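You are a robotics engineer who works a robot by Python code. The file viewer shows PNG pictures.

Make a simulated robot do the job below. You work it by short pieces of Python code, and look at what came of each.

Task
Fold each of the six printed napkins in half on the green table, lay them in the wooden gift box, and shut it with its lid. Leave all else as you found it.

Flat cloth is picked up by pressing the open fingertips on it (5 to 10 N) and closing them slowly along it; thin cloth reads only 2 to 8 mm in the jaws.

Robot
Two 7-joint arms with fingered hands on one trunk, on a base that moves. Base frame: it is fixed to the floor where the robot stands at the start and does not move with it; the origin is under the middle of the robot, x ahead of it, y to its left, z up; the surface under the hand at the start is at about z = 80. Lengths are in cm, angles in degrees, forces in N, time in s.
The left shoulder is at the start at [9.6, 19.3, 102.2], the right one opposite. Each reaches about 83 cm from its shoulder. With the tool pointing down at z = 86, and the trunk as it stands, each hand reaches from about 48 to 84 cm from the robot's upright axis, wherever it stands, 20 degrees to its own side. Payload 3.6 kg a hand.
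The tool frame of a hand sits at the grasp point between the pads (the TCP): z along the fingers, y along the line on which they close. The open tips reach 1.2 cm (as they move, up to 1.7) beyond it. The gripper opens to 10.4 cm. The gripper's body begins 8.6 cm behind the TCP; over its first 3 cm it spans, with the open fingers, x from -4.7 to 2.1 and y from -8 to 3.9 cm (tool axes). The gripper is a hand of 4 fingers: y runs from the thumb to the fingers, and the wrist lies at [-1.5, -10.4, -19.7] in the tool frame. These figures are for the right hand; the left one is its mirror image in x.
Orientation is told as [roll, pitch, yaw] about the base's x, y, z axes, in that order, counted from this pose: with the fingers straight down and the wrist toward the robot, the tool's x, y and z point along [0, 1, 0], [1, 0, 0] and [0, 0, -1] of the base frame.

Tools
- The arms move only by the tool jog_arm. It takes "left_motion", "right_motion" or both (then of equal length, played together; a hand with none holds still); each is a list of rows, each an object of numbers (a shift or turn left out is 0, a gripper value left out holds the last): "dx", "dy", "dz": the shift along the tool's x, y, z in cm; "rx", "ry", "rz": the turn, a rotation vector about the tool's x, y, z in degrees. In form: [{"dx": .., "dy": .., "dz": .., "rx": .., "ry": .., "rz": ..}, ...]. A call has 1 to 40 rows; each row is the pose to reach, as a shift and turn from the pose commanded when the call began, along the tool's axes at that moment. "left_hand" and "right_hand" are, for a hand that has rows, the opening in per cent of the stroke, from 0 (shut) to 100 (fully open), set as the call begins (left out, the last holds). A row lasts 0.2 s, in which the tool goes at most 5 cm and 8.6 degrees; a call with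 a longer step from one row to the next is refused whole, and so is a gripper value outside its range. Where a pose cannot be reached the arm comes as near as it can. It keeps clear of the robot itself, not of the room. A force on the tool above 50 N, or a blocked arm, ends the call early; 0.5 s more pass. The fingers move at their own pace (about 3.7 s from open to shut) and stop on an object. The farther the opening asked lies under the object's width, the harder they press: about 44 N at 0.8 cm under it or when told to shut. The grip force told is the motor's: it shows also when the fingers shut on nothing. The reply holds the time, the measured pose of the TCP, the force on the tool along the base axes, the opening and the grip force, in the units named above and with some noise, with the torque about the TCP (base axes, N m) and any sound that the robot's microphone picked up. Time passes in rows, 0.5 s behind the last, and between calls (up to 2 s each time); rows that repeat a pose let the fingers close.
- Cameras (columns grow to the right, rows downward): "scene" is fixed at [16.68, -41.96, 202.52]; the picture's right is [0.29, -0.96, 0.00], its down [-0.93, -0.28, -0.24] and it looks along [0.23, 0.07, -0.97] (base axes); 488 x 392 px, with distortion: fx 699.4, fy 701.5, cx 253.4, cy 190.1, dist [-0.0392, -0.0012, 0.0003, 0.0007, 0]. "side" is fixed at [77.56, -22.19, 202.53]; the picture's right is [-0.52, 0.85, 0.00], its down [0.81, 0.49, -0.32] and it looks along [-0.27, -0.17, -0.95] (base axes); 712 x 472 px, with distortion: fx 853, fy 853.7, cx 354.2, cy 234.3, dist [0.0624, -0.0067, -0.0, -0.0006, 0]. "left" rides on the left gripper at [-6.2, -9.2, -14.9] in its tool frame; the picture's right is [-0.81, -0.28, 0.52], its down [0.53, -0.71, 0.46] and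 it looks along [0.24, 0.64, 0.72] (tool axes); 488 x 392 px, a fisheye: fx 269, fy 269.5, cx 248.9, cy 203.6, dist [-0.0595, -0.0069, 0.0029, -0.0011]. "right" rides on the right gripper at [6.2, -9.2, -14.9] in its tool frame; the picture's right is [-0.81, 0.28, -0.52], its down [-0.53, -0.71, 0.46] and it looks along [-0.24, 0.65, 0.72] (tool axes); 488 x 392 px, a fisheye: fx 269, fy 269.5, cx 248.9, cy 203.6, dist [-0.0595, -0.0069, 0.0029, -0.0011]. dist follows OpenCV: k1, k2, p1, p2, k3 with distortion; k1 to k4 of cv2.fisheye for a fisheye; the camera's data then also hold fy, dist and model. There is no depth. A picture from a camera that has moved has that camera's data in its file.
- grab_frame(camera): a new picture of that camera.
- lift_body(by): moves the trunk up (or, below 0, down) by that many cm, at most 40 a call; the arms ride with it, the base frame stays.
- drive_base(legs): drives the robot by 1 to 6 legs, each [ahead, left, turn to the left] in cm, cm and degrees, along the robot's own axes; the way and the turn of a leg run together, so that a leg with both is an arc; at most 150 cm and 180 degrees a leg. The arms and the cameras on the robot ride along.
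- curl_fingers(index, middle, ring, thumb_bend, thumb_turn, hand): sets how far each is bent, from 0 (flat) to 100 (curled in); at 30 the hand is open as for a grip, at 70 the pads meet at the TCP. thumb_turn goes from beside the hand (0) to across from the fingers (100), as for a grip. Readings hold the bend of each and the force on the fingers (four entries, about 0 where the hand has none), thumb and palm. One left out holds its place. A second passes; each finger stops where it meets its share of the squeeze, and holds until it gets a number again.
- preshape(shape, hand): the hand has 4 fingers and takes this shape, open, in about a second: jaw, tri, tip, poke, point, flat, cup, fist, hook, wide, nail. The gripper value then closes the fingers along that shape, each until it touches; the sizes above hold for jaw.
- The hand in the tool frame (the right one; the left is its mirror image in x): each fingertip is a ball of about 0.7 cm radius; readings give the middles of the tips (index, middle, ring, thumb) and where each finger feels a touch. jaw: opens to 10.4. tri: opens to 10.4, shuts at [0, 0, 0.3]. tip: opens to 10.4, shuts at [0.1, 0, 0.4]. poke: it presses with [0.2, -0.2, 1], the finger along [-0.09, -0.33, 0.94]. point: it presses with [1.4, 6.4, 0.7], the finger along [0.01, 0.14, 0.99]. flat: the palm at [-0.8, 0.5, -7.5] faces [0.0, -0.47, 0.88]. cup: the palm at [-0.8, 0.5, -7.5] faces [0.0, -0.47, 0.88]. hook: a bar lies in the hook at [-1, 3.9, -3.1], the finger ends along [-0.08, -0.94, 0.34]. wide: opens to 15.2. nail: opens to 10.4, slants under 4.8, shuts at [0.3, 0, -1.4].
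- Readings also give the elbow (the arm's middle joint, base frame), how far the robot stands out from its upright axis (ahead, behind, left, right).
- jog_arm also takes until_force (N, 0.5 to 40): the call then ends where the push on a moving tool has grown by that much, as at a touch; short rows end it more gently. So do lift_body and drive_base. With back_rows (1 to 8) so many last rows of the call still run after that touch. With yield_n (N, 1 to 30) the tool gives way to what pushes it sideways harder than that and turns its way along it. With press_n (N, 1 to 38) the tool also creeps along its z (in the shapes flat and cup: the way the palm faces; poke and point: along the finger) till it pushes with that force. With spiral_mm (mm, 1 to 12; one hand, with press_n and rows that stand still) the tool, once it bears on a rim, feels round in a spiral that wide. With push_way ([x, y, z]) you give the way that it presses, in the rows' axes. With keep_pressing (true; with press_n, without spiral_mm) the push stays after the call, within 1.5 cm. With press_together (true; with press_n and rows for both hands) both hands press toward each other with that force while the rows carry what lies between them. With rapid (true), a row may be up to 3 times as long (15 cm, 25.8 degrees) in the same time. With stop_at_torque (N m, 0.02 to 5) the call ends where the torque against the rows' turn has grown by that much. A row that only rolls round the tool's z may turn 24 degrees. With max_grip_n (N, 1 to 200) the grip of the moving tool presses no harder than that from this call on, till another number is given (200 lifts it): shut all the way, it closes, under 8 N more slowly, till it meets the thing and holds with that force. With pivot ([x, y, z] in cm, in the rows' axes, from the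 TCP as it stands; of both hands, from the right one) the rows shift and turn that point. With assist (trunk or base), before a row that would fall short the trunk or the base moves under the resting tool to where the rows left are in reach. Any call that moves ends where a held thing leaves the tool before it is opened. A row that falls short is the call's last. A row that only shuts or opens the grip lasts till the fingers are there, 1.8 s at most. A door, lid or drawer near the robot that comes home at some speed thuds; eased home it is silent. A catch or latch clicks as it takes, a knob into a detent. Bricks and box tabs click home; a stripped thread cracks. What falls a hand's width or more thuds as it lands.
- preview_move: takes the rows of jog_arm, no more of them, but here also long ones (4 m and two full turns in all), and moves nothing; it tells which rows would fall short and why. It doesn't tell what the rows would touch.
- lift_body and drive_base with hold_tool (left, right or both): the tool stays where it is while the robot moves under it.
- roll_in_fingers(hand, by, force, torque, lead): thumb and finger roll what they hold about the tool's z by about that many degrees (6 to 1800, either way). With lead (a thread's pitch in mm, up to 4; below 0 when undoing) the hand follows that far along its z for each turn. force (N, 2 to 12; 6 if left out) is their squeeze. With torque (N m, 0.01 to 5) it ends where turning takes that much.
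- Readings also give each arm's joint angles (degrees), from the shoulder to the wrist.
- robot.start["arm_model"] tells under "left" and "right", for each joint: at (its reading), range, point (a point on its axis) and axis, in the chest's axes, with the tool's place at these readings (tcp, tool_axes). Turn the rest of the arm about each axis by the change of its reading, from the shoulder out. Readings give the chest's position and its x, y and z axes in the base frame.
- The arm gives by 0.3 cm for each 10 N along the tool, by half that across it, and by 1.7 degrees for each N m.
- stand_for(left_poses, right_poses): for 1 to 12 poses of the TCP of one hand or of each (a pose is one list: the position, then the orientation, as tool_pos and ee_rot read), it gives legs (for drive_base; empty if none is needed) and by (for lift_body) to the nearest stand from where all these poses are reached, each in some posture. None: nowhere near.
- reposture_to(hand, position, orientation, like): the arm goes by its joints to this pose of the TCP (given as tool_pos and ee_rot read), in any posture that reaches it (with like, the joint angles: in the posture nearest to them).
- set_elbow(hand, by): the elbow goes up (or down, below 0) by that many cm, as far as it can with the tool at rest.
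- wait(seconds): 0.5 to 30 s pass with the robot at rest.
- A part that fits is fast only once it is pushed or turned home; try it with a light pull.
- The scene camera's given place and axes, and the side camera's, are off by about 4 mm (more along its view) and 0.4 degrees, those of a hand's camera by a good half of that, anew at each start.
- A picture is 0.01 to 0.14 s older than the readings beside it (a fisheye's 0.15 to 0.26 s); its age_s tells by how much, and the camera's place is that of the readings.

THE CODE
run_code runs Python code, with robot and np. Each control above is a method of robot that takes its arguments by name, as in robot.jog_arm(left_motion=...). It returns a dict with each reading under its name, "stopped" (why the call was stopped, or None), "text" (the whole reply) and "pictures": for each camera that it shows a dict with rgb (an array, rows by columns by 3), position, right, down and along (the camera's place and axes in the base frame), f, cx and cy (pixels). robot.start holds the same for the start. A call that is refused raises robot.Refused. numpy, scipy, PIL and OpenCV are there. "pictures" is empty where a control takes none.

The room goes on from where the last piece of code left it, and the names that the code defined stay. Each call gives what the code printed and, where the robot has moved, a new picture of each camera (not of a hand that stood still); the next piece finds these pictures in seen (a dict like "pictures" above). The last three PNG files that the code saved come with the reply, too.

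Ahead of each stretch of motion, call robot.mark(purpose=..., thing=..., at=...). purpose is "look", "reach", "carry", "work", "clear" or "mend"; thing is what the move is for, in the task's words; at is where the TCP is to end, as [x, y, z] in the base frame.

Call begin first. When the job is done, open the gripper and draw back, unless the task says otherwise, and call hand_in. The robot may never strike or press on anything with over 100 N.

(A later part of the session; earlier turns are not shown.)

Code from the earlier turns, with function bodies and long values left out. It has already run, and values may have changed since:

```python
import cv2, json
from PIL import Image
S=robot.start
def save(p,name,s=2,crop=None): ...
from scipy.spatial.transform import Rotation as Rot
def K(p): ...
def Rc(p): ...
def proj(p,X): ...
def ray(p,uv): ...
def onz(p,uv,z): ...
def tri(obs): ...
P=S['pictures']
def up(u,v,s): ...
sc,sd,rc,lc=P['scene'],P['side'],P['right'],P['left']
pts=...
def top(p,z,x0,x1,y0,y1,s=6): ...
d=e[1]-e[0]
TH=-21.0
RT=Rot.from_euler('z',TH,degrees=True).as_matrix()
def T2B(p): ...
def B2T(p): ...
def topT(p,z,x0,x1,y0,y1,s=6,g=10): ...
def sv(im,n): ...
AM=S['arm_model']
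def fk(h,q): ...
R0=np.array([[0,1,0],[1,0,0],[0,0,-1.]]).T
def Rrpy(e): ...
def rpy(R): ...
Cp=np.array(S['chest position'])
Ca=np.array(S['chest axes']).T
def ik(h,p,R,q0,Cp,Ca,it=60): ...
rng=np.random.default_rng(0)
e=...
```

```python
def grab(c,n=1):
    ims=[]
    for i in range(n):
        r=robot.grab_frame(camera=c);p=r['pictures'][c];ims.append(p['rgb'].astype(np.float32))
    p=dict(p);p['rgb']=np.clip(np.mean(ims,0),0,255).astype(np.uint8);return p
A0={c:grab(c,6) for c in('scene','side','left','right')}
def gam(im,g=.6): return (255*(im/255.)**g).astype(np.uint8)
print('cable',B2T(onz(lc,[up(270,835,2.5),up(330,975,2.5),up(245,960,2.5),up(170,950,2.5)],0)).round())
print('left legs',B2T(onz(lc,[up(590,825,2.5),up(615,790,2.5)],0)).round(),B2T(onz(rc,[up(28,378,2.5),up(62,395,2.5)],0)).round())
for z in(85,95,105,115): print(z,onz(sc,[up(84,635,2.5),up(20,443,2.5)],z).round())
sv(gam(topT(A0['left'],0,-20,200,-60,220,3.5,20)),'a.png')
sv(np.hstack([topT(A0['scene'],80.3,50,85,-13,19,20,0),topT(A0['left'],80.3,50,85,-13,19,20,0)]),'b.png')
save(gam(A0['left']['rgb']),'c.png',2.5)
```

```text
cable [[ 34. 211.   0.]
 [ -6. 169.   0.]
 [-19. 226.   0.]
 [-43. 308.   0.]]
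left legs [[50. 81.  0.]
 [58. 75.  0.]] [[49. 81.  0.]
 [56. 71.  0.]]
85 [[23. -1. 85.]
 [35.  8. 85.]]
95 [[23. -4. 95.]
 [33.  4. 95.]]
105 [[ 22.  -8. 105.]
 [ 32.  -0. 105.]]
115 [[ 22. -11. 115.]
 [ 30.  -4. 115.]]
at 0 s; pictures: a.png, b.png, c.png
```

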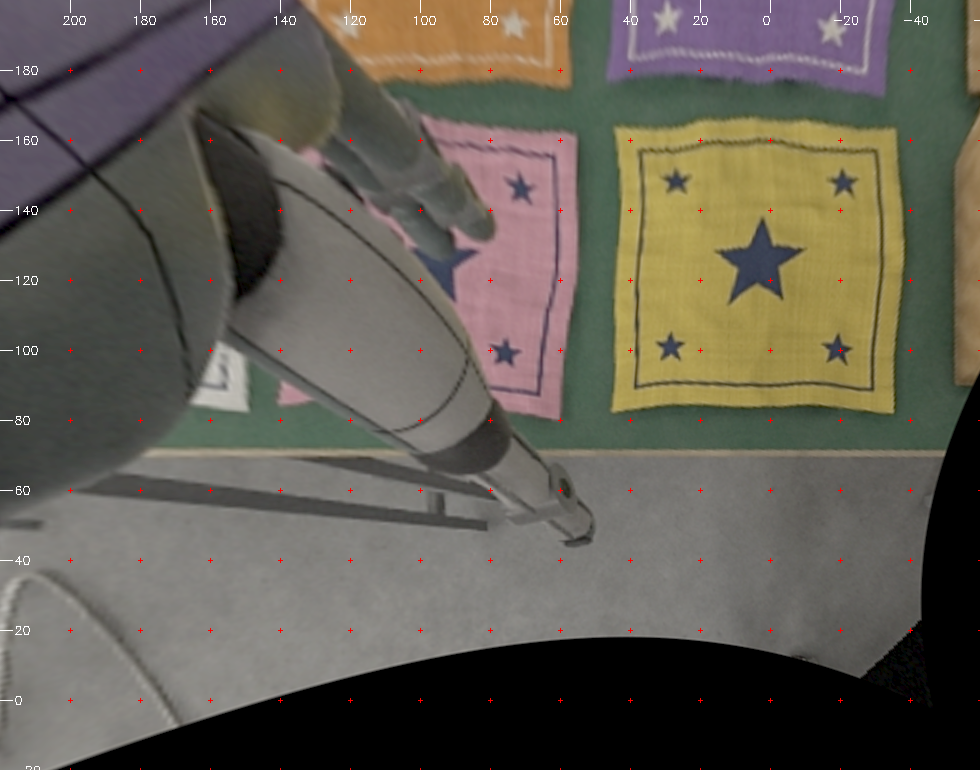

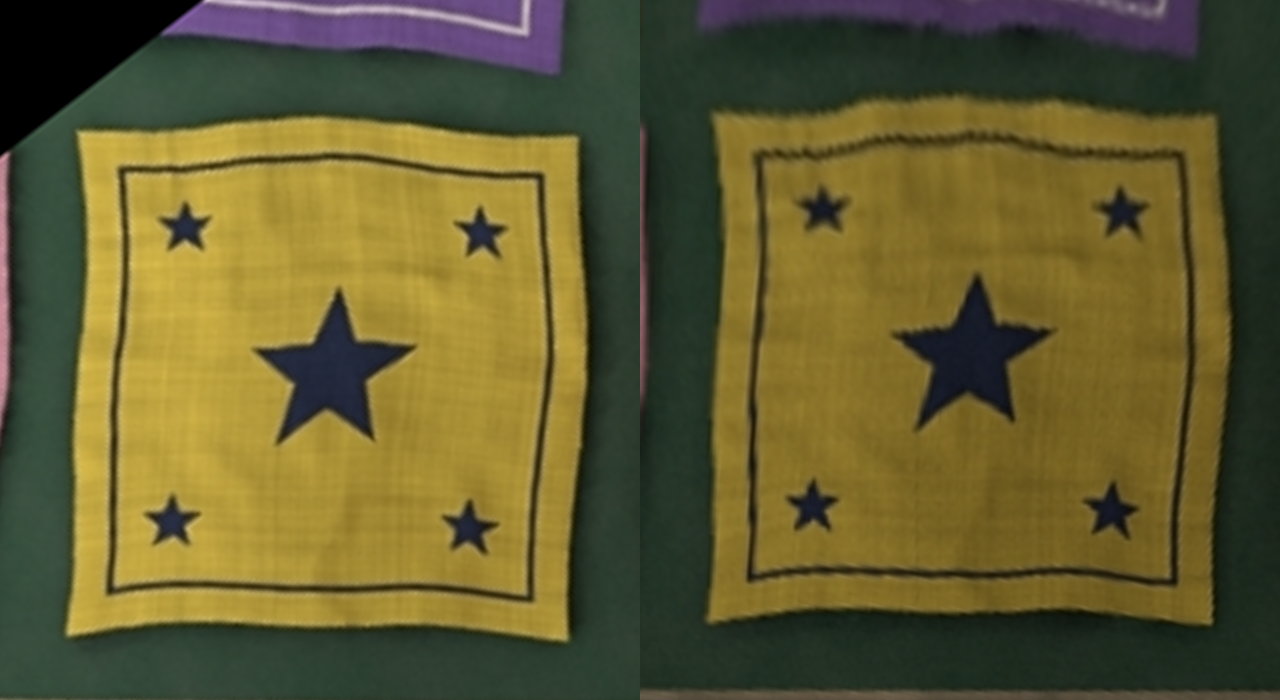

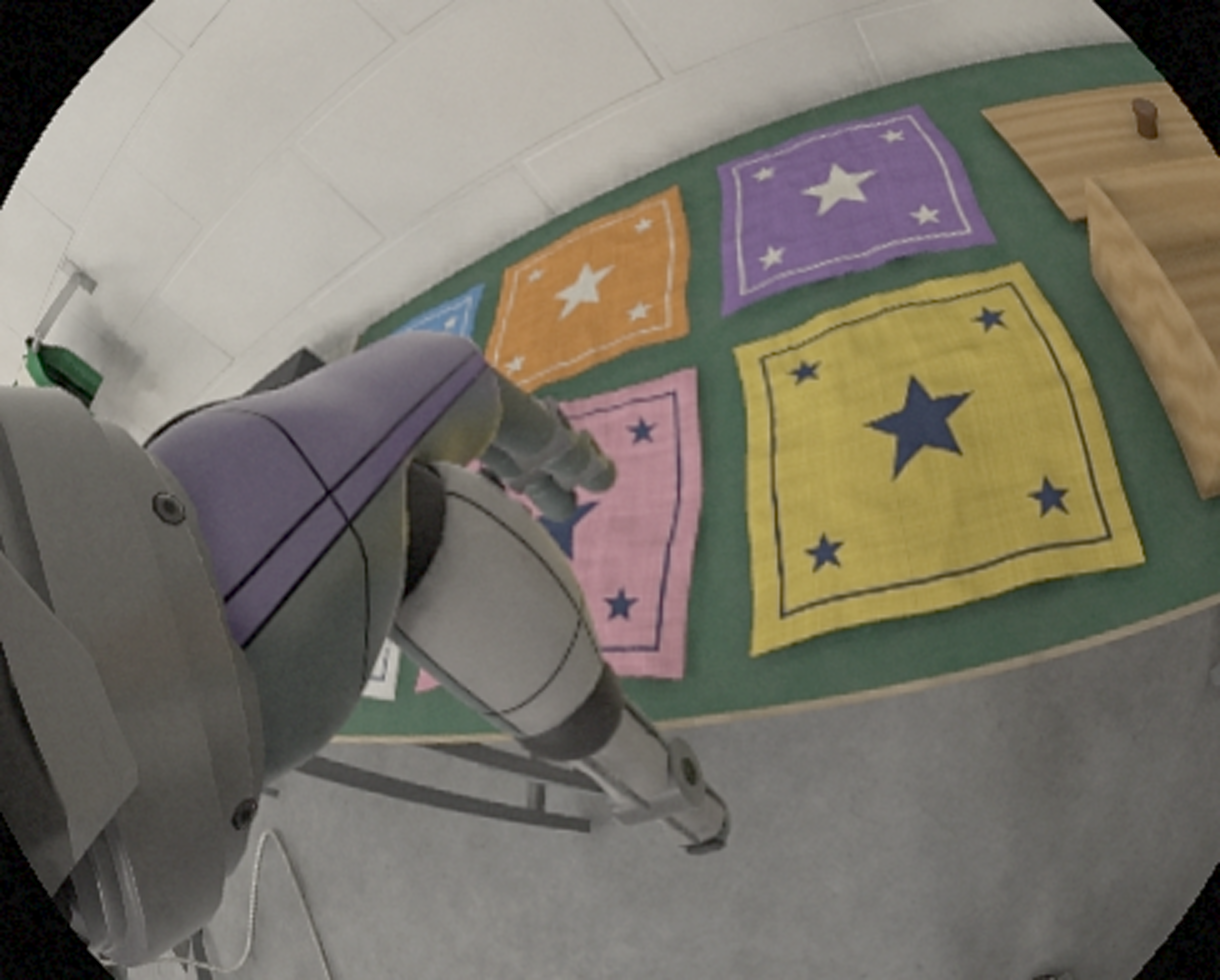

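```python
st=dict(S);LOG=[]
def upd(r):
    global st
    st={**st,**r};LOG.append({k:v for k,v in r.items() if k!='pictures'});return r
def pose(h): return B2T(st[h+'_tool_pos']),RT.T@Rrpy(st[h+'_ee_rot'])
def baseT():
    x,y,a=st['robot x, y, heading'];p=B2T([x,y,0]);return np.array([p[0],p[1],a-TH])
def show(r=None,full=False):
    print('t',st['clock'],'stopped:',st['stopped'],'base',baseT().round(1),'chest',B2T(st['chest position']).round(1),'out',st['stands out'])
    for h in('left','right'):
        p,R=pose(h)
        print(' ',h,p.round(2),rpy(R).round(1),'F',B2T(st[h+'_contact_force']).round(1),'open',st[h+'_opening'],'grip',st[h+'_gripper_force'],'elb',B2T(st[h+'_elbow']).round(),'q',np.round(st[h+'_joint angles']).astype(int))
        if full: print('     tips',st[h+'_fingertips'],'ff',st[h+'_finger forces'],'bend',st[h+'_bend'])
    for l in st['text'].split('\n'):
        if any(w in l.lower() for w in('sound','short','heard','note','touch')): print('  >',l)
def leg(a,b):
    th=np.radians(b[2]-a[2]);d=Rot.from_euler('z',-a[2],degrees=True).as_matrix()[:2,:2]@(np.array(b[:2])-a[:2])
    V=np.eye(2) if abs(th)<1e-4 else np.array([[np.sin(th),-(1-np.cos(th))],[1-np.cos(th),np.sin(th)]])/th
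    v=np.linalg.solve(V,d);return [float(v[0]),float(v[1]),float(b[2]-a[2])]
def drive(*goals,**kw):
    a=baseT();L=[]
    for g in goals: L.append(leg(a,np.array(g,float)));a=np.array(g,float)
    return upd(robot.drive_base(legs=L,**kw))
def mark(purpose,thing,atT): robot.mark(purpose=purpose,thing=thing,at=[round(float(x),1) for x in T2B(atT)])
def mkrows(h,poses):
    p0,Ra=pose(h);out=[]
    for p,R in poses:
        d=Ra.T@(np.array(p)-p0);w=Rot.from_matrix(Ra.T@R).as_rotvec(degrees=True)
        out.append(dict(zip(('dx','dy','dz','rx','ry','rz'),[round(float(x),3) for x in(*d,*w)])))
    return out
def jog(L=None,R=None,lh=None,rh=None,preview=False,**kw):
    if L is not None: kw['left_motion']=mkrows('left',L)
    if R is not None: kw['right_motion']=mkrows('right',R)
    if preview: return robot.preview_move(**kw)
    if lh is not None: kw['left_hand']=lh
    if rh is not None: kw['right_hand']=rh
    return upd(robot.jog_arm(**kw))
from scipy.interpolate import PchipInterpolator
def curve(h,way,n=None,v=3.5,w=6.5,ease=True):
    """way: list of [u,v,z,roll,pitch,yaw] in the table frame; smooth path from the present pose"""
    p0,Ra=pose(h);W=np.array([np.r_[p0,rpy(Ra)]]+[np.r_[x,np.zeros(6-len(x))] for x in way])
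    d=np.maximum(np.linalg.norm(np.diff(W[:,:3],axis=0),axis=1)/v,np.linalg.norm(np.diff(W[:,3:],axis=0),axis=1)/w)+1e-3
    s=np.r_[0,np.cumsum(d)];f=PchipInterpolator(s,W)
    if n is None: n=max(2,int(np.ceil(s[-1]*1.2))+1)
    t=np.arange(1,n+1)/n
    if ease: t=t-0.3*np.sin(2*np.pi*t)/(2*np.pi)
    return [(x[:3],Rrpy(x[3:])) for x in f(t*s[-1])]
def both(wl,wr,n=None,**k):
    n=n or max(len(curve('left',wl,**k)),len(curve('right',wr,**k)))
    return curve('left',wl,n,**k),curve('right',wr,n,**k)
mark('reach','yellow napkin',[66,2.5,90])
r=drive([9,12,0]);show();print(r['text'])
```

```text
t 1.9 stopped: None base [ 8.7 12.1  0.3] chest [ 16.8  12.2 103.4] out [56.0, 29.0, 29.0, 52.0]
  left [ 56.83   5.89 102.06] [0.  0.  0.4] F [-0.3  0.1 -0.4] open 10.38 grip 0.0 elb [ 46.  36. 116.] q [153  13 -80 103  81 -99  89]
  right [ 48.31 -32.58 105.4 ] [ 0.  -0.1  0.3] F [-0.1  0.2  0.2] open 10.38 grip 0.1 elb [ 10. -27. 125.] q [ 64 143 -28 107 -36  50 166]
clock: 1.9
left_tool_pos: [55.17, -14.87, 102.06]
left_ee_rot: [0.0, 0.0, -20.6]
left_contact_force: [-0.2, 0.2, -0.4]
left_ft_torque: [-0.02, -0.04, -0.01]
left_opening: 10.38
left_gripper_force: 0.0
left_shape: jaw
left_bend: [30.0, 30.0, 30.0, 30.0, 97.0]
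left_finger forces: [0.0, 0.0, 0.0, 0.0, 0.0, 0.0]
left_fingertips: [[-0.5, 5.8, 0.27], [1.05, 5.96, 0.35], [2.76, 6.05, 0.02], [0.02, -5.86, 0.21]]
left_joint angles: [152.8, 12.8, -80.4, 103.1, 81.1, -99.3, 88.7]
left_elbow: [55.7, 16.9, 116.3]
right_tool_pos: [33.43, -47.73, 105.4]
right_ee_rot: [0.0, -0.1, -20.7]
right_contact_force: [0.0, 0.2, 0.2]
right_ft_torque: [-0.03, 0.0, -0.01]
right_opening: 10.38
right_gripper_force: 0.1
right_shape: jaw
right_bend: [30.0, 30.0, 30.0, 30.0, 97.0]
right_finger forces: [0.0, 0.1, 0.1, 0.0, 0.0, 0.1]
right_fingertips: [[0.66, 5.78, 0.31], [-1.16, 5.97, 0.36], [-2.78, 5.9, -0.04], [0.03, -5.86, 0.2]]
right_joint angles: [64.4, 142.8, -28.1, 107.1, -35.7, 50.2, 166.5]
right_elbow: [-0.6, -28.8, 124.7]
trunk travel left (down, up): [-25.0, 28.7]
robot x, y, heading: [12.42, 8.17, -20.7]
stands out: [56.0, 29.0, 29.0, 52.0]
chest position: [20.02, 5.35, 103.4]
chest axes: [[0.7494, -0.2826, -0.5988], [0.3527, 0.9357, -0.0002], [0.5603, -0.2111, 0.8009]]
at 2 s; pictures: scene, right, left, side
```

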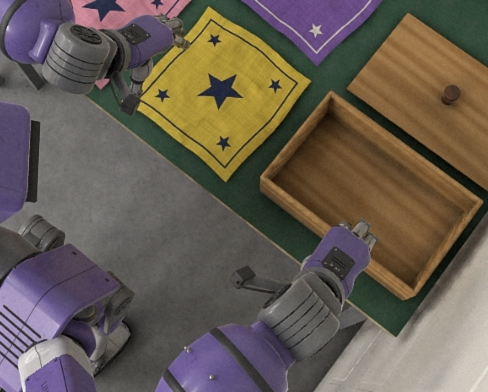

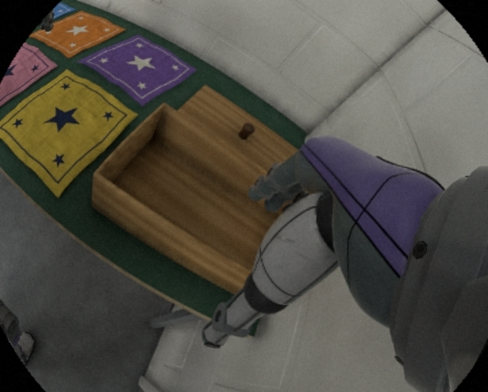

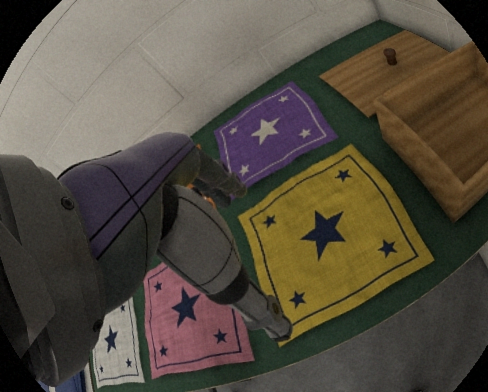

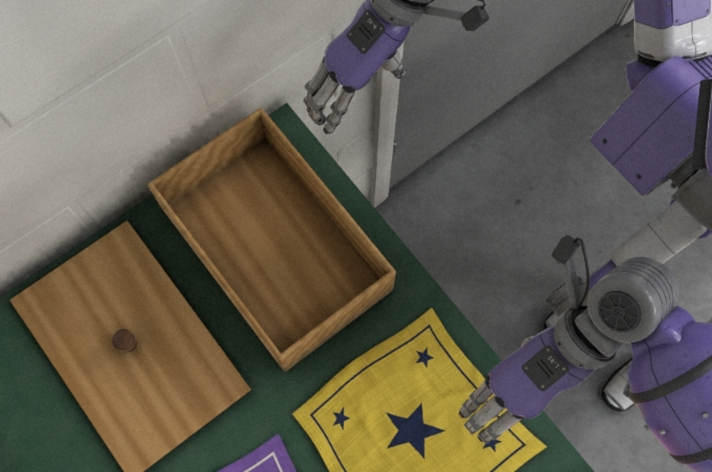

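```python
def chestT(): return B2T(st['chest position']),RT.T@np.array(st['chest axes']).T
def fkT(h,q):
    Cp,Ca=chestT();p,R,pt,ax=fk(h,q);return Ca@p+Cp,Ca@R,pt@Ca.T+Cp
Cp,Ca=chestT()
q0=np.array(st['right_joint angles'])
for seed in([136,35,-104,105,58,-66,80],[150,35,-120,105,65,-60,80]):
    q,e,pt=ik('right',[64,-8,97],Rrpy([0,0,0]),seed,Cp,Ca);print(q.round(),e,pt[3].round())
    for t in np.linspace(0,1,9):
        p,R,pt=fkT('right',q0+(q-q0)*t);print('   ',p.round(),rpy(R).round(),'elb',pt[3].round(),'wr',pt[5].round())
print(jog(R=curve('right',[[64,-8,97]]),preview=True)['text'])
print(jog(L=curve('left',[[66,12.5,88]]),preview=True)['text'])
A1={c:grab(c,4) for c in('scene','side','left','right')}
sv(np.hstack([topT(A1[c],80.3,50,85,-13,19,12,5) for c in('scene','left','right')]),'a.png')
```

```text
[156.  57. -99. 113.  80. -78.  58.] 0.00345873271516464 [ 36. -32. 111.]
    [ 48. -33. 105.] [-0. -0.  0.] elb [ 10. -27. 125.] wr [ 38. -34. 125.]
    [ 53. -32. 107.] [ 14. -24.   1.] elb [  8. -31. 119.] wr [ 36. -38. 120.]
    [ 58. -33. 110.] [ 30. -42. -12.] elb [  9. -35. 113.] wr [ 37. -40. 115.]
    [ 62. -34. 111.] [ 49. -47. -33.] elb [ 12. -37. 108.] wr [ 40. -39. 111.]
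    [ 67. -33. 109.] [ 58. -42. -45.] elb [ 16. -38. 104.] wr [ 45. -35. 109.]
    [ 71. -28. 106.] [ 53. -33. -42.] elb [ 22. -38. 103.] wr [ 49. -30. 109.]
    [ 72. -20. 102.] [ 39. -24. -31.] elb [ 28. -37. 104.] wr [ 52. -24. 111.]
    [ 70. -12.  99.] [ 21. -14. -15.] elb [ 32. -35. 107.] wr [ 54. -17. 114.]
    [64. -8. 97.] [-0. -0.  0.] elb [ 36. -32. 111.] wr [ 54. -10. 117.]
[ 169.   55. -115.  113.   84.  -70.   59.] 0.016481201217574657 [ 34. -31. 115.]
    [ 48. -33. 105.] [-0. -0.  0.] elb [ 10. -27. 125.] wr [ 38. -34. 125.]
    [ 53. -32. 107.] [ 16. -23.  -0.] elb [  8. -32. 118.] wr [ 36. -39. 120.]
    [ 57. -33. 109.] [ 34. -40. -14.] elb [  8. -35. 112.] wr [ 37. -40. 114.]
    [ 62. -33. 109.] [ 53. -44. -33.] elb [ 12. -37. 107.] wr [ 40. -39. 109.]
    [ 67. -31. 108.] [ 61. -38. -42.] elb [ 17. -38. 103.] wr [ 45. -35. 107.]
    [ 71. -25. 105.] [ 55. -30. -38.] elb [ 23. -38. 103.] wr [ 50. -29. 108.]
    [ 73. -17. 102.] [ 41. -23. -26.] elb [ 28. -37. 105.] wr [ 53. -23. 110.]
    [ 70. -10.  99.] [ 22. -13. -11.] elb [ 32. -34. 109.] wr [ 54. -16. 114.]
    [64. -8. 97.] [-0.  0. -0.] elb [ 34. -31. 115.] wr [ 54. -10. 117.]
right hand would fall short: row 4, 5, 6, 7, 8, 9, 10, 11, 12 (row 4: joint 2, 7 at its end (1 is at the shoulder); short by 2.6 cm and 0.0 degrees; another posture of the arm reaches the last pose; with assist the robot looks for a place from which the rows are in reach)
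right fingertips at the last pose, as now bent (base frame): [[62.5, -31.9, 96.7], [62.0, -33.6, 96.6], [61.4, -35.2, 97.0], [51.4, -28.3, 96.8]]
every row is in reach
left fingertips at the last pose, as now bent (base frame): [[71.3, -14.6, 87.7], [72.0, -13.1, 87.6], [72.7, -11.5, 88.0], [60.6, -9.9, 87.8]]
at 2 s; pictures: scene, side, a.png
```

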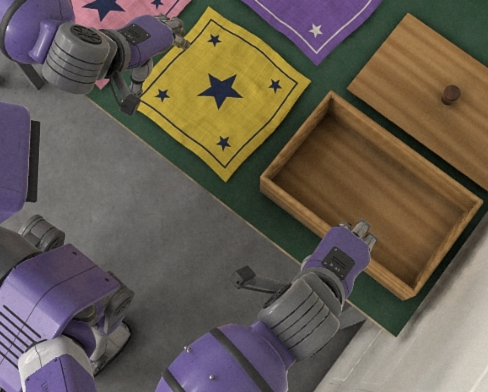

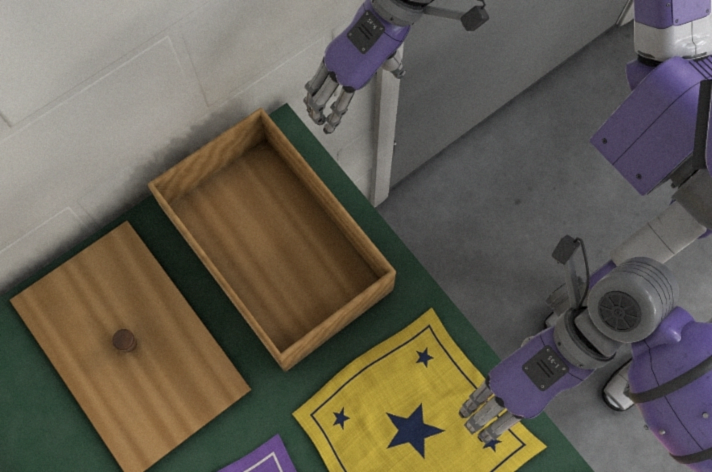

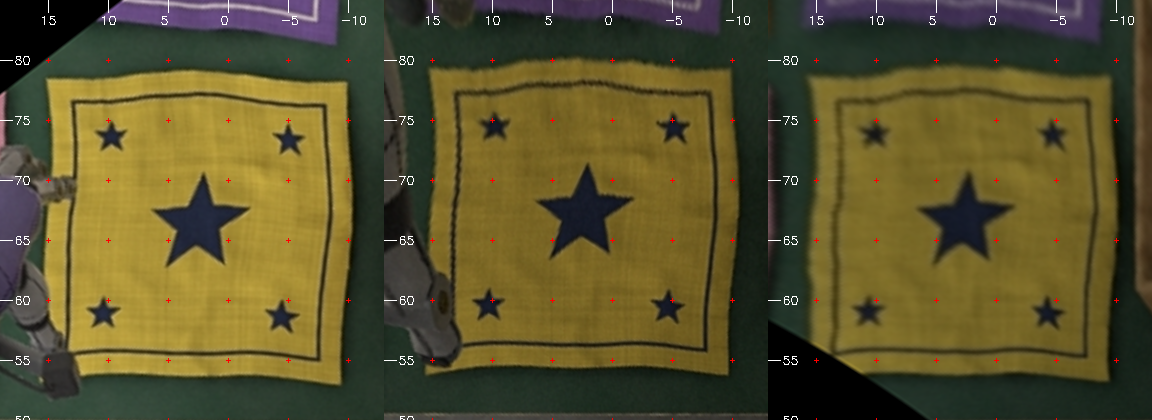

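```python
mark('reach','yellow napkin',[66.1,12.3,86])
r=jog(L=curve('left',[[63,11,95],[66.1,12.3,86]]),lh=36)
show(full=True)
Cp,Ca=chestT()
q,e,pt=ik('right',[65.8,-7.2,90],Rrpy([0,0,0]),[140,45,-95,105,70,-75,60],Cp,Ca);print(q.round(),e,pt[3].round())
for t in np.linspace(0,1,9):
    p,R,pt=fkT('right',q0+(q-q0)*t);print('   ',p.round(),'elb',pt[3].round(),'wr',pt[5].round())
mark('reach','yellow napkin',[65.8,-7.2,90])
r=upd(robot.reposture_to(hand='right',position=[float(x) for x in T2B([65.8,-7.2,90])],orientation=[0,0,TH],like=[float(x) for x in q]))
show(full=True)
```

```text
t 3.9 stopped: None base [ 8.7 12.1  0.3] chest [ 16.8  12.2 103.4] out [64.0, 29.0, 35.0, 52.0]
  left [66.14 12.29 85.97] [ 0.   0.1 -0.2] F [-0.3  0.4 -0.3] open 3.57 grip 0.0 elb [ 48.  42. 106.] q [135  24 -94 104  61 -82  83]
     tips [[-0.63, 2.61, 0.42], [1.14, 2.53, 0.45], [2.78, 2.58, 0.01], [-0.02, -2.6, 0.28]] ff [0.0, 0.0, 0.0, 0.0, 0.1, 0.1] bend [56.0, 56.0, 56.0, 57.0, 100.0]
  right [ 48.32 -32.57 105.41] [ 0.  -0.1  0.3] F [-0.3  0.1  0.1] open 10.38 grip 0.1 elb [ 10. -27. 125.] q [ 64 143 -28 107 -36  50 166]
     tips [[0.66, 5.78, 0.31], [-1.16, 5.97, 0.36], [-2.78, 5.9, -0.04], [0.03, -5.86, 0.2]] ff [0.0, 0.1, 0.0, 0.0, 0.0, 0.0] bend [30.0, 30.0, 30.0, 30.0, 97.0]
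[142.  57. -94. 114.  69. -75.  61.] 0.005689375407585463 [ 38. -31. 107.]
    [ 48. -33. 105.] elb [ 10. -27. 125.] wr [ 38. -34. 125.]
    [ 53. -32. 106.] elb [  9. -31. 119.] wr [ 37. -38. 120.]
    [ 58. -32. 108.] elb [ 10. -35. 114.] wr [ 38. -39. 114.]
    [ 63. -33. 108.] elb [ 12. -37. 108.] wr [ 41. -38. 110.]
    [ 67. -32. 105.] elb [ 17. -38. 105.] wr [ 45. -35. 107.]
    [ 71. -27. 101.] elb [ 22. -38. 102.] wr [ 50. -30. 106.]
    [ 73. -20.  97.] elb [ 28. -37. 102.] wr [ 53. -23. 106.]
    [ 71. -12.  93.] elb [ 33. -35. 104.] wr [ 55. -16. 108.]
    [66. -7. 90.] elb [ 38. -31. 107.] wr [ 55.  -9. 110.]
t 7.9 stopped: None base [ 8.7 12.1  0.3] chest [ 16.8  12.2 103.4] out [64.0, 29.0, 35.0, 50.0]
  left [66.1  12.3  86.03] [ 0.   0.1 -0.1] F [-0.3  0.4 -0.1] open 3.6 grip 0.1 elb [ 48.  42. 106.] q [135  24 -94 104  61 -82  83]
     tips [[-0.63, 2.61, 0.42], [1.14, 2.53, 0.45], [2.78, 2.58, 0.01], [0.13, -2.76, 0.28]] ff [0.0, 0.0, 0.0, 0.0, 0.1, 0.1] bend [56.0, 56.0, 56.0, 56.0, 100.0]
  right [65.83 -7.16 89.97] [0.1 0.1 0. ] F [-0.   0.1 -0.1] open 10.38 grip 0.0 elb [ 38. -31. 107.] q [141  56 -94 114  69 -75  61]
     tips [[0.66, 5.78, 0.31], [-1.16, 5.97, 0.36], [-2.78, 5.9, -0.04], [0.03, -5.86, 0.2]] ff [0.0, 0.0, 0.0, 0.0, 0.1, 0.0] bend [30.0, 30.0, 30.0, 30.0, 97.0]
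at 8 s; pictures: scene, right, left, side
```

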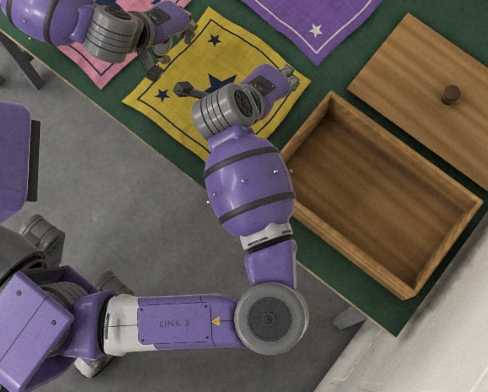

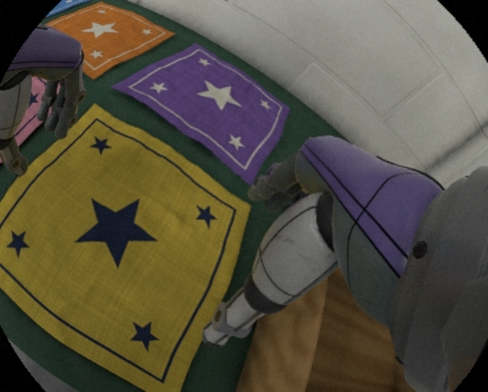

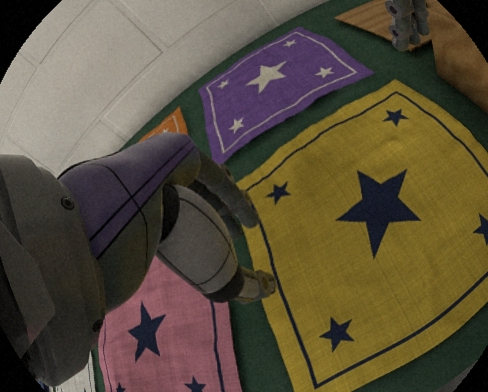

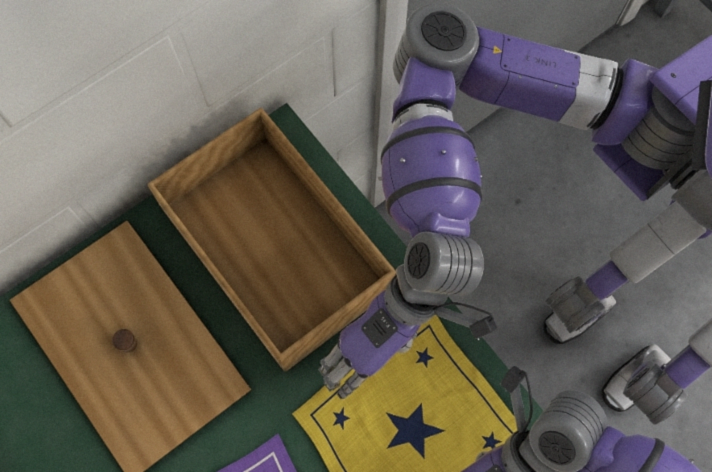

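```python
A2={c:grab(c,4) for c in('scene','side','left','right')}
def star(p,u,v,dark,r=3.2,z=80.3):
    s=12
    for it in range(2):
        im=topT(p,z,u-r,u+r,v-r,v+r,s,0).astype(np.float32)
        g=im.sum(2) if dark else im.min(2)
        if (im.sum(2)<3).mean()>.01: return None
        bg=np.median(g);w=(bg-g) if dark else (g-bg)
        ww=cv2.GaussianBlur(w,(0,0),2);n=len(g);c=slice(n//4,3*n//4)
        k=np.unravel_index(ww[c,c].argmax(),ww[c,c].shape);k=(k[0]+n//4,k[1]+n//4)
        m=(ww>.45*ww[k]).astype(np.uint8);_,lab=cv2.connectedComponents(m);m=lab==lab[k]
        ii,jj=np.nonzero(m);u=u+r-ii.mean()/s;v=v+r-jj.mean()/s
    ar=m.sum()/s/s
    if m[0].any() or m[-1].any() or m[:,0].any() or m[:,-1].any(): return None
    return u,v,ar
FE={'y1':(73.7,9.8,1),'y2':(73.5,-5,1),'y3':(59,10.3,1),'y4':(58.7,-4.5,1),'p4':(87.3,-4.2,0),'p3':(88.3,10.5,0),'p1':(103,9.5,0),'p2':(102.3,-5.2,0),
'k2':(73.3,23.7,1),'k4':(58.5,25.2,1),'k1':(73.8,38.4,1),'k3':(59.4,39.8,1),'o3':(87.7,39.2,0),'o4':(87.8,24.4,0),'o1':(102.7,39,0),'o2':(102.7,24.2,0)}
OBS=[]
for i,A in enumerate((A0,A1,A2)):
  for c,p in A.items():
    if i and c in('scene','side'): continue
    s=''
    for k,(u,v,d) in FE.items():
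        o=star(p,u,v,d)
        if o and 1.7<o[2]<4.2 and np.hypot(o[0]-u,o[1]-v)<1.8:
            OBS.append((c,p,k,proj(p,T2B([o[0],o[1],80.3]))[0]));s+=f' {k}({o[0]-u:.2f},{o[1]-v:.2f})'
    print(i,c,s)
def corr(p,x):
    q=dict(p);R=Rc(p);q['position']=p['position']+x[:3]@R
    R2=Rot.from_rotvec(x[3:],degrees=True).as_matrix()@R;q['right'],q['down'],q['along']=R2;return q
from scipy.optimize import least_squares
CN=['scene','side','left','right'];ks=list(FE)
def solve(OBS,zfix=None):
    def res(x):
        r=[]
        for c,p,k,uv in OBS:
            i=CN.index(c);j=ks.index(k)
            r+=list((proj(corr(p,x[6*i:6*i+6]),T2B([x[25+2*j],x[26+2*j],x[24]]))[0]-uv)/.4)
        for i in range(4): r+=list(x[6*i:6*i+6]/(np.array([.4,.4,.6,.4,.4,.4])*(1 if i<2 else .6)))
        r.append((x[24]-(zfix or 80.3))/(.03 if zfix else 1))
        r+=list((x[25:]-np.ravel([FE[k][:2] for k in ks]))/5)
        return np.array(r)
    s=least_squares(res,np.r_[np.zeros(24),80.3,np.ravel([FE[k][:2] for k in ks])],loss='soft_l1')
    print('rms px',np.sqrt(np.mean(s.fun[:2*len(OBS)]**2))*.4,'z',s.x[24]);print(s.x[:24].reshape(4,6).round(2))
    return {c:s.x[6*i:6*i+6] for i,c in enumerate(CN)},{k:s.x[25+2*j:27+2*j].round(2) for j,k in enumerate(ks)},s.x[24]
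CAL,FP,ZC=solve(OBS);print(FP)
```

```text
0 scene  y1(-0.05,-0.04) y2(-0.18,-0.08) y3(-0.06,0.12) y4(-0.09,0.01) p4(-0.16,-0.14) k4(-0.31,0.33)
0 side  y2(-0.18,-0.28) y4(-0.09,-0.31)
0 left  y1(0.83,0.08) y2(0.88,-0.11) y3(0.69,0.08) y4(0.75,-0.09) p4(0.86,0.10) p3(0.86,0.16) p1(0.75,-0.09) p2(0.51,-0.24) k2(0.57,0.14) k4(0.65,-0.00) k1(0.66,1.25) o3(0.88,0.14) o4(0.73,0.04) o1(0.66,-0.01) o2(0.59,-0.04)
0 right  y1(0.12,0.36) y2(0.20,0.23) y3(0.03,0.34) y4(0.15,0.11) p4(0.19,0.27) p3(0.13,0.32) p1(0.06,0.12) p2(-0.10,0.10) k2(-0.20,0.22) k4(-0.08,0.17) k1(0.11,0.13) k3(0.00,0.07) o3(0.09,0.21) o4(-0.03,0.10) o1(-0.14,0.18) o2(-0.15,0.08)
1 left  y1(0.78,0.03) y2(0.81,-0.15) y3(0.62,0.01) y4(0.73,-0.16) p4(0.86,0.02) p3(0.85,0.08) p1(0.79,-0.19) p2(0.61,-0.26) k4(0.57,-0.07) k1(0.84,0.02) k3(0.65,-0.00)
1 right  y1(0.15,0.35) y2(0.27,0.26) y3(0.09,0.36) y4(0.20,0.14) p4(0.23,0.32) p3(0.13,0.32) p1(0.03,0.11) p2(-0.11,0.11) k2(-0.21,0.17) o3(-0.06,-0.20) o4(-0.07,0.04) o1(-0.25,-0.01) o2(-0.25,-0.00)
2 left  y1(0.72,-0.10) y2(0.81,-0.37) y3(0.47,-0.09) p4(0.83,-0.08) p3(0.81,-0.01) p1(0.72,-0.27) p2(0.54,-0.40) o2(-0.01,-0.41)
2 right  y1(-0.04,0.06) y2(0.08,-0.06) y4(-0.02,-0.09) p4(-0.01,0.15) p3(-0.16,0.07) p1(-0.52,-0.17) p2(-0.59,-0.03) o4(-0.33,-0.23) o1(-0.86,-0.67) o2(-0.80,-0.39)
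rms px 0.4097826249663956 z 80.4921564041022
[[ 0.01 -0.06  0.79 -0.12 -0.14  0.5 ]
 [-0.03  0.04 -0.24  0.1   0.05  0.03]
 [ 0.05  0.27 -0.1   0.2  -0.2  -0.  ]
 [ 0.18 -0.24  0.13  0.23  0.09  0.13]]
{'y1': array([73.73,  9.71]), 'y2': array([73.62, -5.09]), 'y3': array([59.07, 10.21]), 'y4': array([58.88, -4.63]), 'p4': array([87.24, -4.12]), 'p3': array([88.1 , 10.43]), 'p1': array([102.39,   9.19]), 'p2': array([101.61,  -5.36]), 'k2': array([72.98, 23.43]), 'k4': array([58.48, 24.89]), 'k1': array([73.74, 38.08]), 'k3': array([59.44, 39.36]), 'o3': array([87.39, 38.59]), 'o4': array([87.39, 23.91]), 'o1': array([101.8 ,  38.17]), 'o2': array([101.7 ,  23.55])}
at 8 s; pictures: none, as the robot has not moved
```

```python
def cam(c,n=3): return corr(grab(c,n),CAL[c])
mark('reach','yellow napkin',[66.2,2.5,81.5])
L,R=both([[66.3,12.3,82.2,0,-1.5,0]],[[66.05,-7.1,82.2,0,-1.5,0]],n=9)
r=jog(L,R,lh=36,rh=36);show(full=True)
def hold(h,n=1): return [pose(h)]*n
r=jog(hold('left',6),hold('right',6),press_n=6);show(full=True);print(r['text'][:600])
save(gam(r['pictures']['left']['rgb'],.75),'a.png',2);save(gam(r['pictures']['right']['rgb'],.75),'b.png',2)
```

```text
t 10.1 stopped: None base [ 8.7 12.1  0.3] chest [ 16.8  12.2 103.4] out [64.0, 29.0, 35.0, 51.0]
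  left [66.3  12.3  82.13] [ 0.1 -1.6 -0.1] F [0.3 0.9 0. ] open 3.6 grip 0.1 elb [ 48.  42. 104.] q [131  24 -96 106  54 -80  86]
     tips [[-0.63, 2.61, 0.42], [1.14, 2.53, 0.45], [2.78, 2.58, 0.01], [0.13, -2.76, 0.28]] ff [0.0, 0.0, 0.1, 0.0, 0.0, 0.1] bend [56.0, 56.0, 56.0, 56.0, 100.0]
  right [66.03 -7.14 82.22] [-0.1 -1.2 -0.1] F [-0.   0.1  0.1] open 3.83 grip 0.1 elb [ 38. -32. 103.] q [131  58 -96 116  56 -69  67]
     tips [[0.63, 2.57, 0.44], [-1.12, 2.65, 0.4], [-2.7, 2.7, 0.0], [-0.02, -2.69, 0.38]] ff [0.0, 0.0, 0.0, 0.0, 0.1, 0.0] bend [56.0, 55.0, 55.0, 55.0, 100.0]
t 11.7 stopped: None base [ 8.7 12.1  0.3] chest [ 16.7  12.2 103.4] out [64.0, 29.0, 35.0, 51.0]
  left [66.28 12.29 81.3 ] [-0.  -1.6 -0.1] F [-0.1  0.5  6.7] open 3.62 grip 0.1 elb [ 48.  42. 104.] q [130  24 -97 105  53 -80  86]
     tips [[-0.63, 2.61, 0.42], [1.14, 2.53, 0.45], [2.78, 2.58, 0.01], [0.0, -2.64, 0.35]] ff [0.0, 0.0, 0.0, 0.1, 4.4, 0.1] bend [56.0, 56.0, 56.0, 57.0, 100.0]
  right [66.03 -7.1  81.23] [-0.  -1.2  0. ] F [-0.5  0.   7.6] open 3.89 grip 0.2 elb [ 38. -32. 103.] q [130  57 -97 116  55 -68  67]
     tips [[0.63, 2.57, 0.44], [-1.12, 2.65, 0.4], [-2.7, 2.7, 0.0], [-0.02, -2.69, 0.38]] ff [0.0, 0.0, 0.0, 0.1, 1.5, 0.1] bend [56.0, 55.0, 55.0, 55.0, 100.0]
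  > left_touch: [-, -, -, [-0.22, -3.02, 1.25]]
  > right_touch: [-, -, -, [0.4, -3.02, 1.17]]
clock: 11.7
left_tool_pos: [66.28, -12.28, 81.3]
left_ee_rot: [0.0, -1.6, -21.1]
left_contact_force: [0.1, 0.5, 6.7]
left_mean force: [0.18, 0.65, 2.53]
left_ft_torque: [0.04, 0.23, -0.03]
left_opening: 3.62
left_gripper_force: 0.1
left_shape: jaw
left_bend: [56.0, 56.0, 56.0, 57.0, 100.0]
left_finger forces: [0.0, 0.0, 0.0, 0.1, 4.4, 0.1]
left_fingertips: [[-0.63, 2.61, 0.42], [1.14, 2.53, 0.45], [2.78, 2.58, 0.01], [0.0, -2.64, 0.35]]
left_touch: [-, -, -, [-0.22, -3.02, 1.25]]
left_joint angles: [130.0, 23.9, -96.6, 105.2, 52.8, -79.7, 86.3]
left_elbow: [59.6, 21.7, 103.5]
right_tool_pos: [
Traceback (most recent call last):
  File "code10", line 8, in <module>
    save(gam(r['pictures']['left']['rgb'],.75),'a.png',2);save(gam(r['pictures']['right']['rgb'],.75),'b.png',2)
             ~~~~~~~~~~~~~^^^^^^^^
KeyError: 'left'
at 12 s; pictures: scene, right, left, side
```

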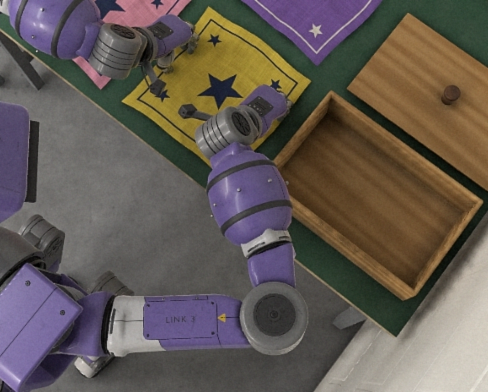

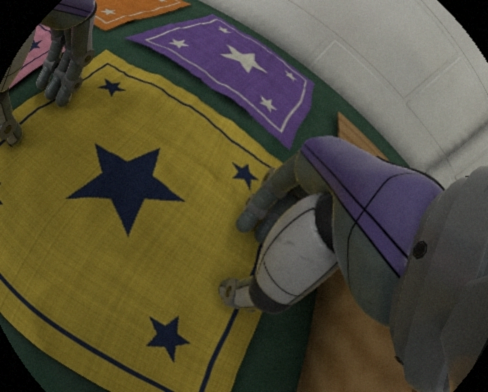

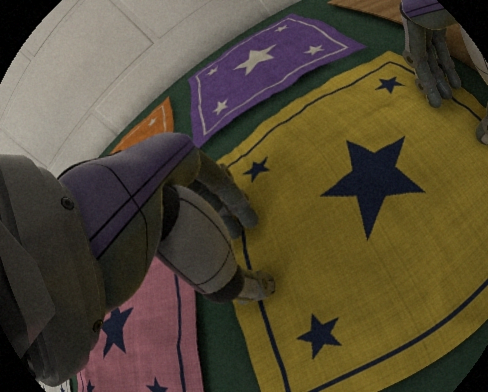

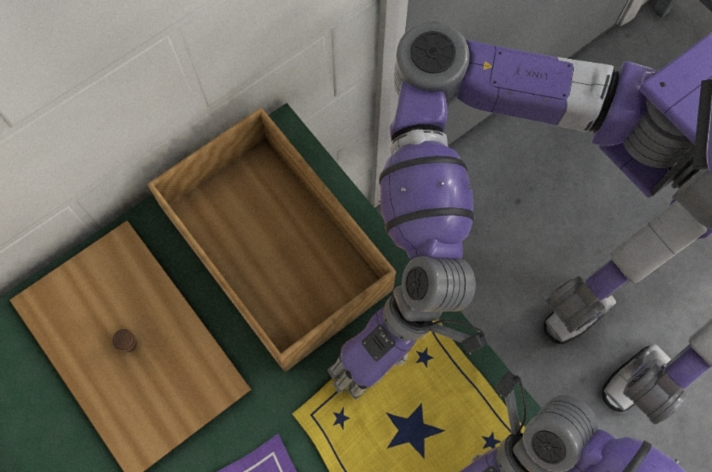

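```python
def cop():
    for h in('left','right'):
        F=B2T(st[h+'_contact_force']);T=B2T(st[h+'_ft_torque'])
        print('  ',h,'Fz',F[2].round(1),'T',T.round(2),'centre of pressure u,v',np.round([-T[1]/F[2]*100,T[0]/F[2]*100],1))
cop()
def at(h,du=0,dv=0,dz=0,e=None):
    p,R=pose(h);return (p+[du,dv,dz],R if e is None else Rrpy(e))
mark('work','yellow napkin',[66.2,2.5,81.3])
r=jog([at('left',e=[0,1,0])]*4,[at('right',e=[0,1,0])]*4,press_n=7);show(full=True);cop()
```

```text
left Fz 6.7 T [-0.05  0.23 -0.03] centre of pressure u,v [-3.4 -0.7]
   right Fz 7.6 T [0.01 0.23 0.  ] centre of pressure u,v [-3.   0.1]
t 13.0 stopped: None base [ 8.7 12.1  0.3] chest [ 16.7  12.2 103.4] out [64.0, 29.0, 35.0, 50.0]
  left [66.41 12.31 81.27] [-0.1  0.5  0.1] F [-1.2  1.6  7. ] open 3.68 grip 0.2 elb [ 48.  41. 104.] q [130  24 -96 103  55 -79  84]
     tips [[-0.6, 2.56, 0.29], [1.14, 2.53, 0.45], [2.78, 2.58, 0.01], [0.04, -2.69, 0.31]] ff [0.3, 0.0, 0.0, 0.1, 0.1, 0.0] bend [56.0, 56.0, 56.0, 56.0, 100.0]
  right [66.14 -7.09 81.19] [-0.1  0.2 -0.1] F [-0.2 -1.1  5.7] open 3.89 grip 0.1 elb [ 38. -31. 103.] q [130  57 -96 115  57 -68  66]
     tips [[0.57, 2.48, 0.44], [-1.12, 2.65, 0.4], [-2.7, 2.7, 0.0], [-0.02, -2.69, 0.38]] ff [0.7, 0.0, 0.0, 0.1, 0.0, 0.0] bend [56.0, 56.0, 55.0, 54.0, 100.0]
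  > right_touch: [[0.99, 2.63, 1.19], -, -, -]
   left Fz 7.0 T [-0.09 -0.24 -0.01] centre of pressure u,v [ 3.4 -1.3]
   right Fz 5.7 T [-0.03 -0.16 -0.04] centre of pressure u,v [ 2.9 -0.6]
at 13 s; pictures: scene, side
```

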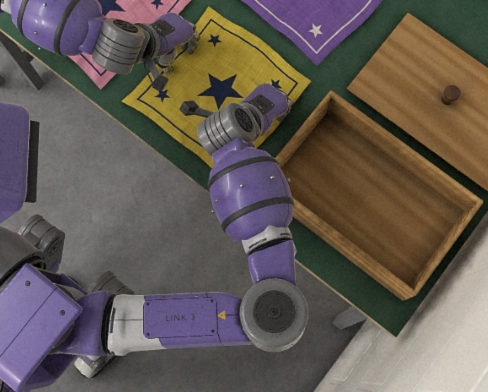

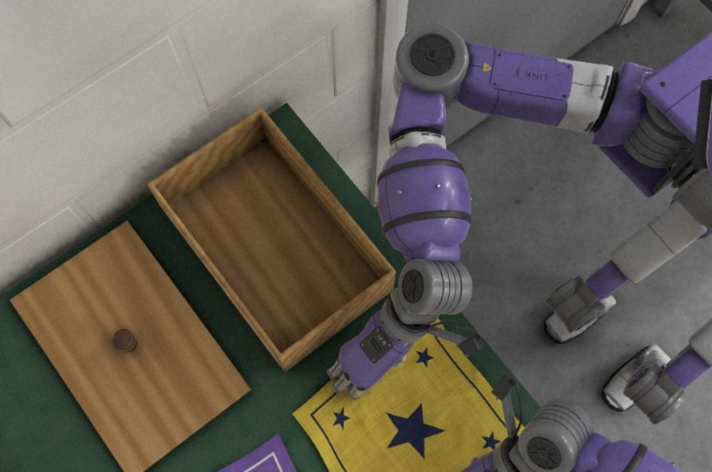

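```python
mark('work','yellow napkin',[66.2,2.5,81.3])
r=jog([at('left',-.1,e=[0,-.5,0])]*8,[at('right',-.1,e=[0,-.5,0])]*8,lh=0,rh=0,press_n=8);show(full=True);cop()
def look(s=2,n=2,g=.75):
    global PL,PR
    PL=cam('left',n);PR=cam('right',n)
    save(gam(np.hstack([PL['rgb'],PR['rgb']]),g),'a.png',s)
look()
```

```text
t 15.3 stopped: stopped in row 8 (right hand): the held thing left the tool; the commanded pose is now the measured one base [ 8.7 12.1  0.3] chest [ 16.8  12.2 103.4] out [63.0, 29.0, 35.0, 51.0]
  left [66.24 12.2  81.28] [-0.1  0.2 -0. ] F [-0.4  0.2 -0.3] open 0.58 grip 2.4 elb [ 48.  41. 104.] q [130  24 -96 104  55 -80  85]
     tips [[-0.6, 1.75, 0.4], [1.08, 1.11, 0.29], [2.68, 0.98, -0.01], [-0.01, 0.02, 0.19]] ff [0.1, 0.0, 0.0, 0.0, 0.0, 0.0] bend [62.0, 67.0, 68.0, 71.0, 100.0]
  right [66.09 -7.21 81.13] [ 0.  -0.3 -0. ] F [-1.  -0.4  5.7] open 0.0 grip 0.0 elb [ 38. -32. 103.] q [130  57 -96 115  56 -68  66]
     tips [[0.53, 0.55, 0.36], [-1.15, 1.07, 0.3], [-2.7, 0.4, 0.11], [-0.3, -0.32, 0.19]] ff [0.0, 0.0, 0.0, 0.0, 0.0, 0.0] bend [71.0, 68.0, 71.0, 70.0, 100.0]
   left Fz -0.3 T [-0.01 -0.08 -0.01] centre of pressure u,v [-26.6   4.1]
   right Fz 5.7 T [-0.01  0.01  0.03] centre of pressure u,v [-0.1 -0.2]
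at 15 s; pictures: scene, right, left, side, a.png
```

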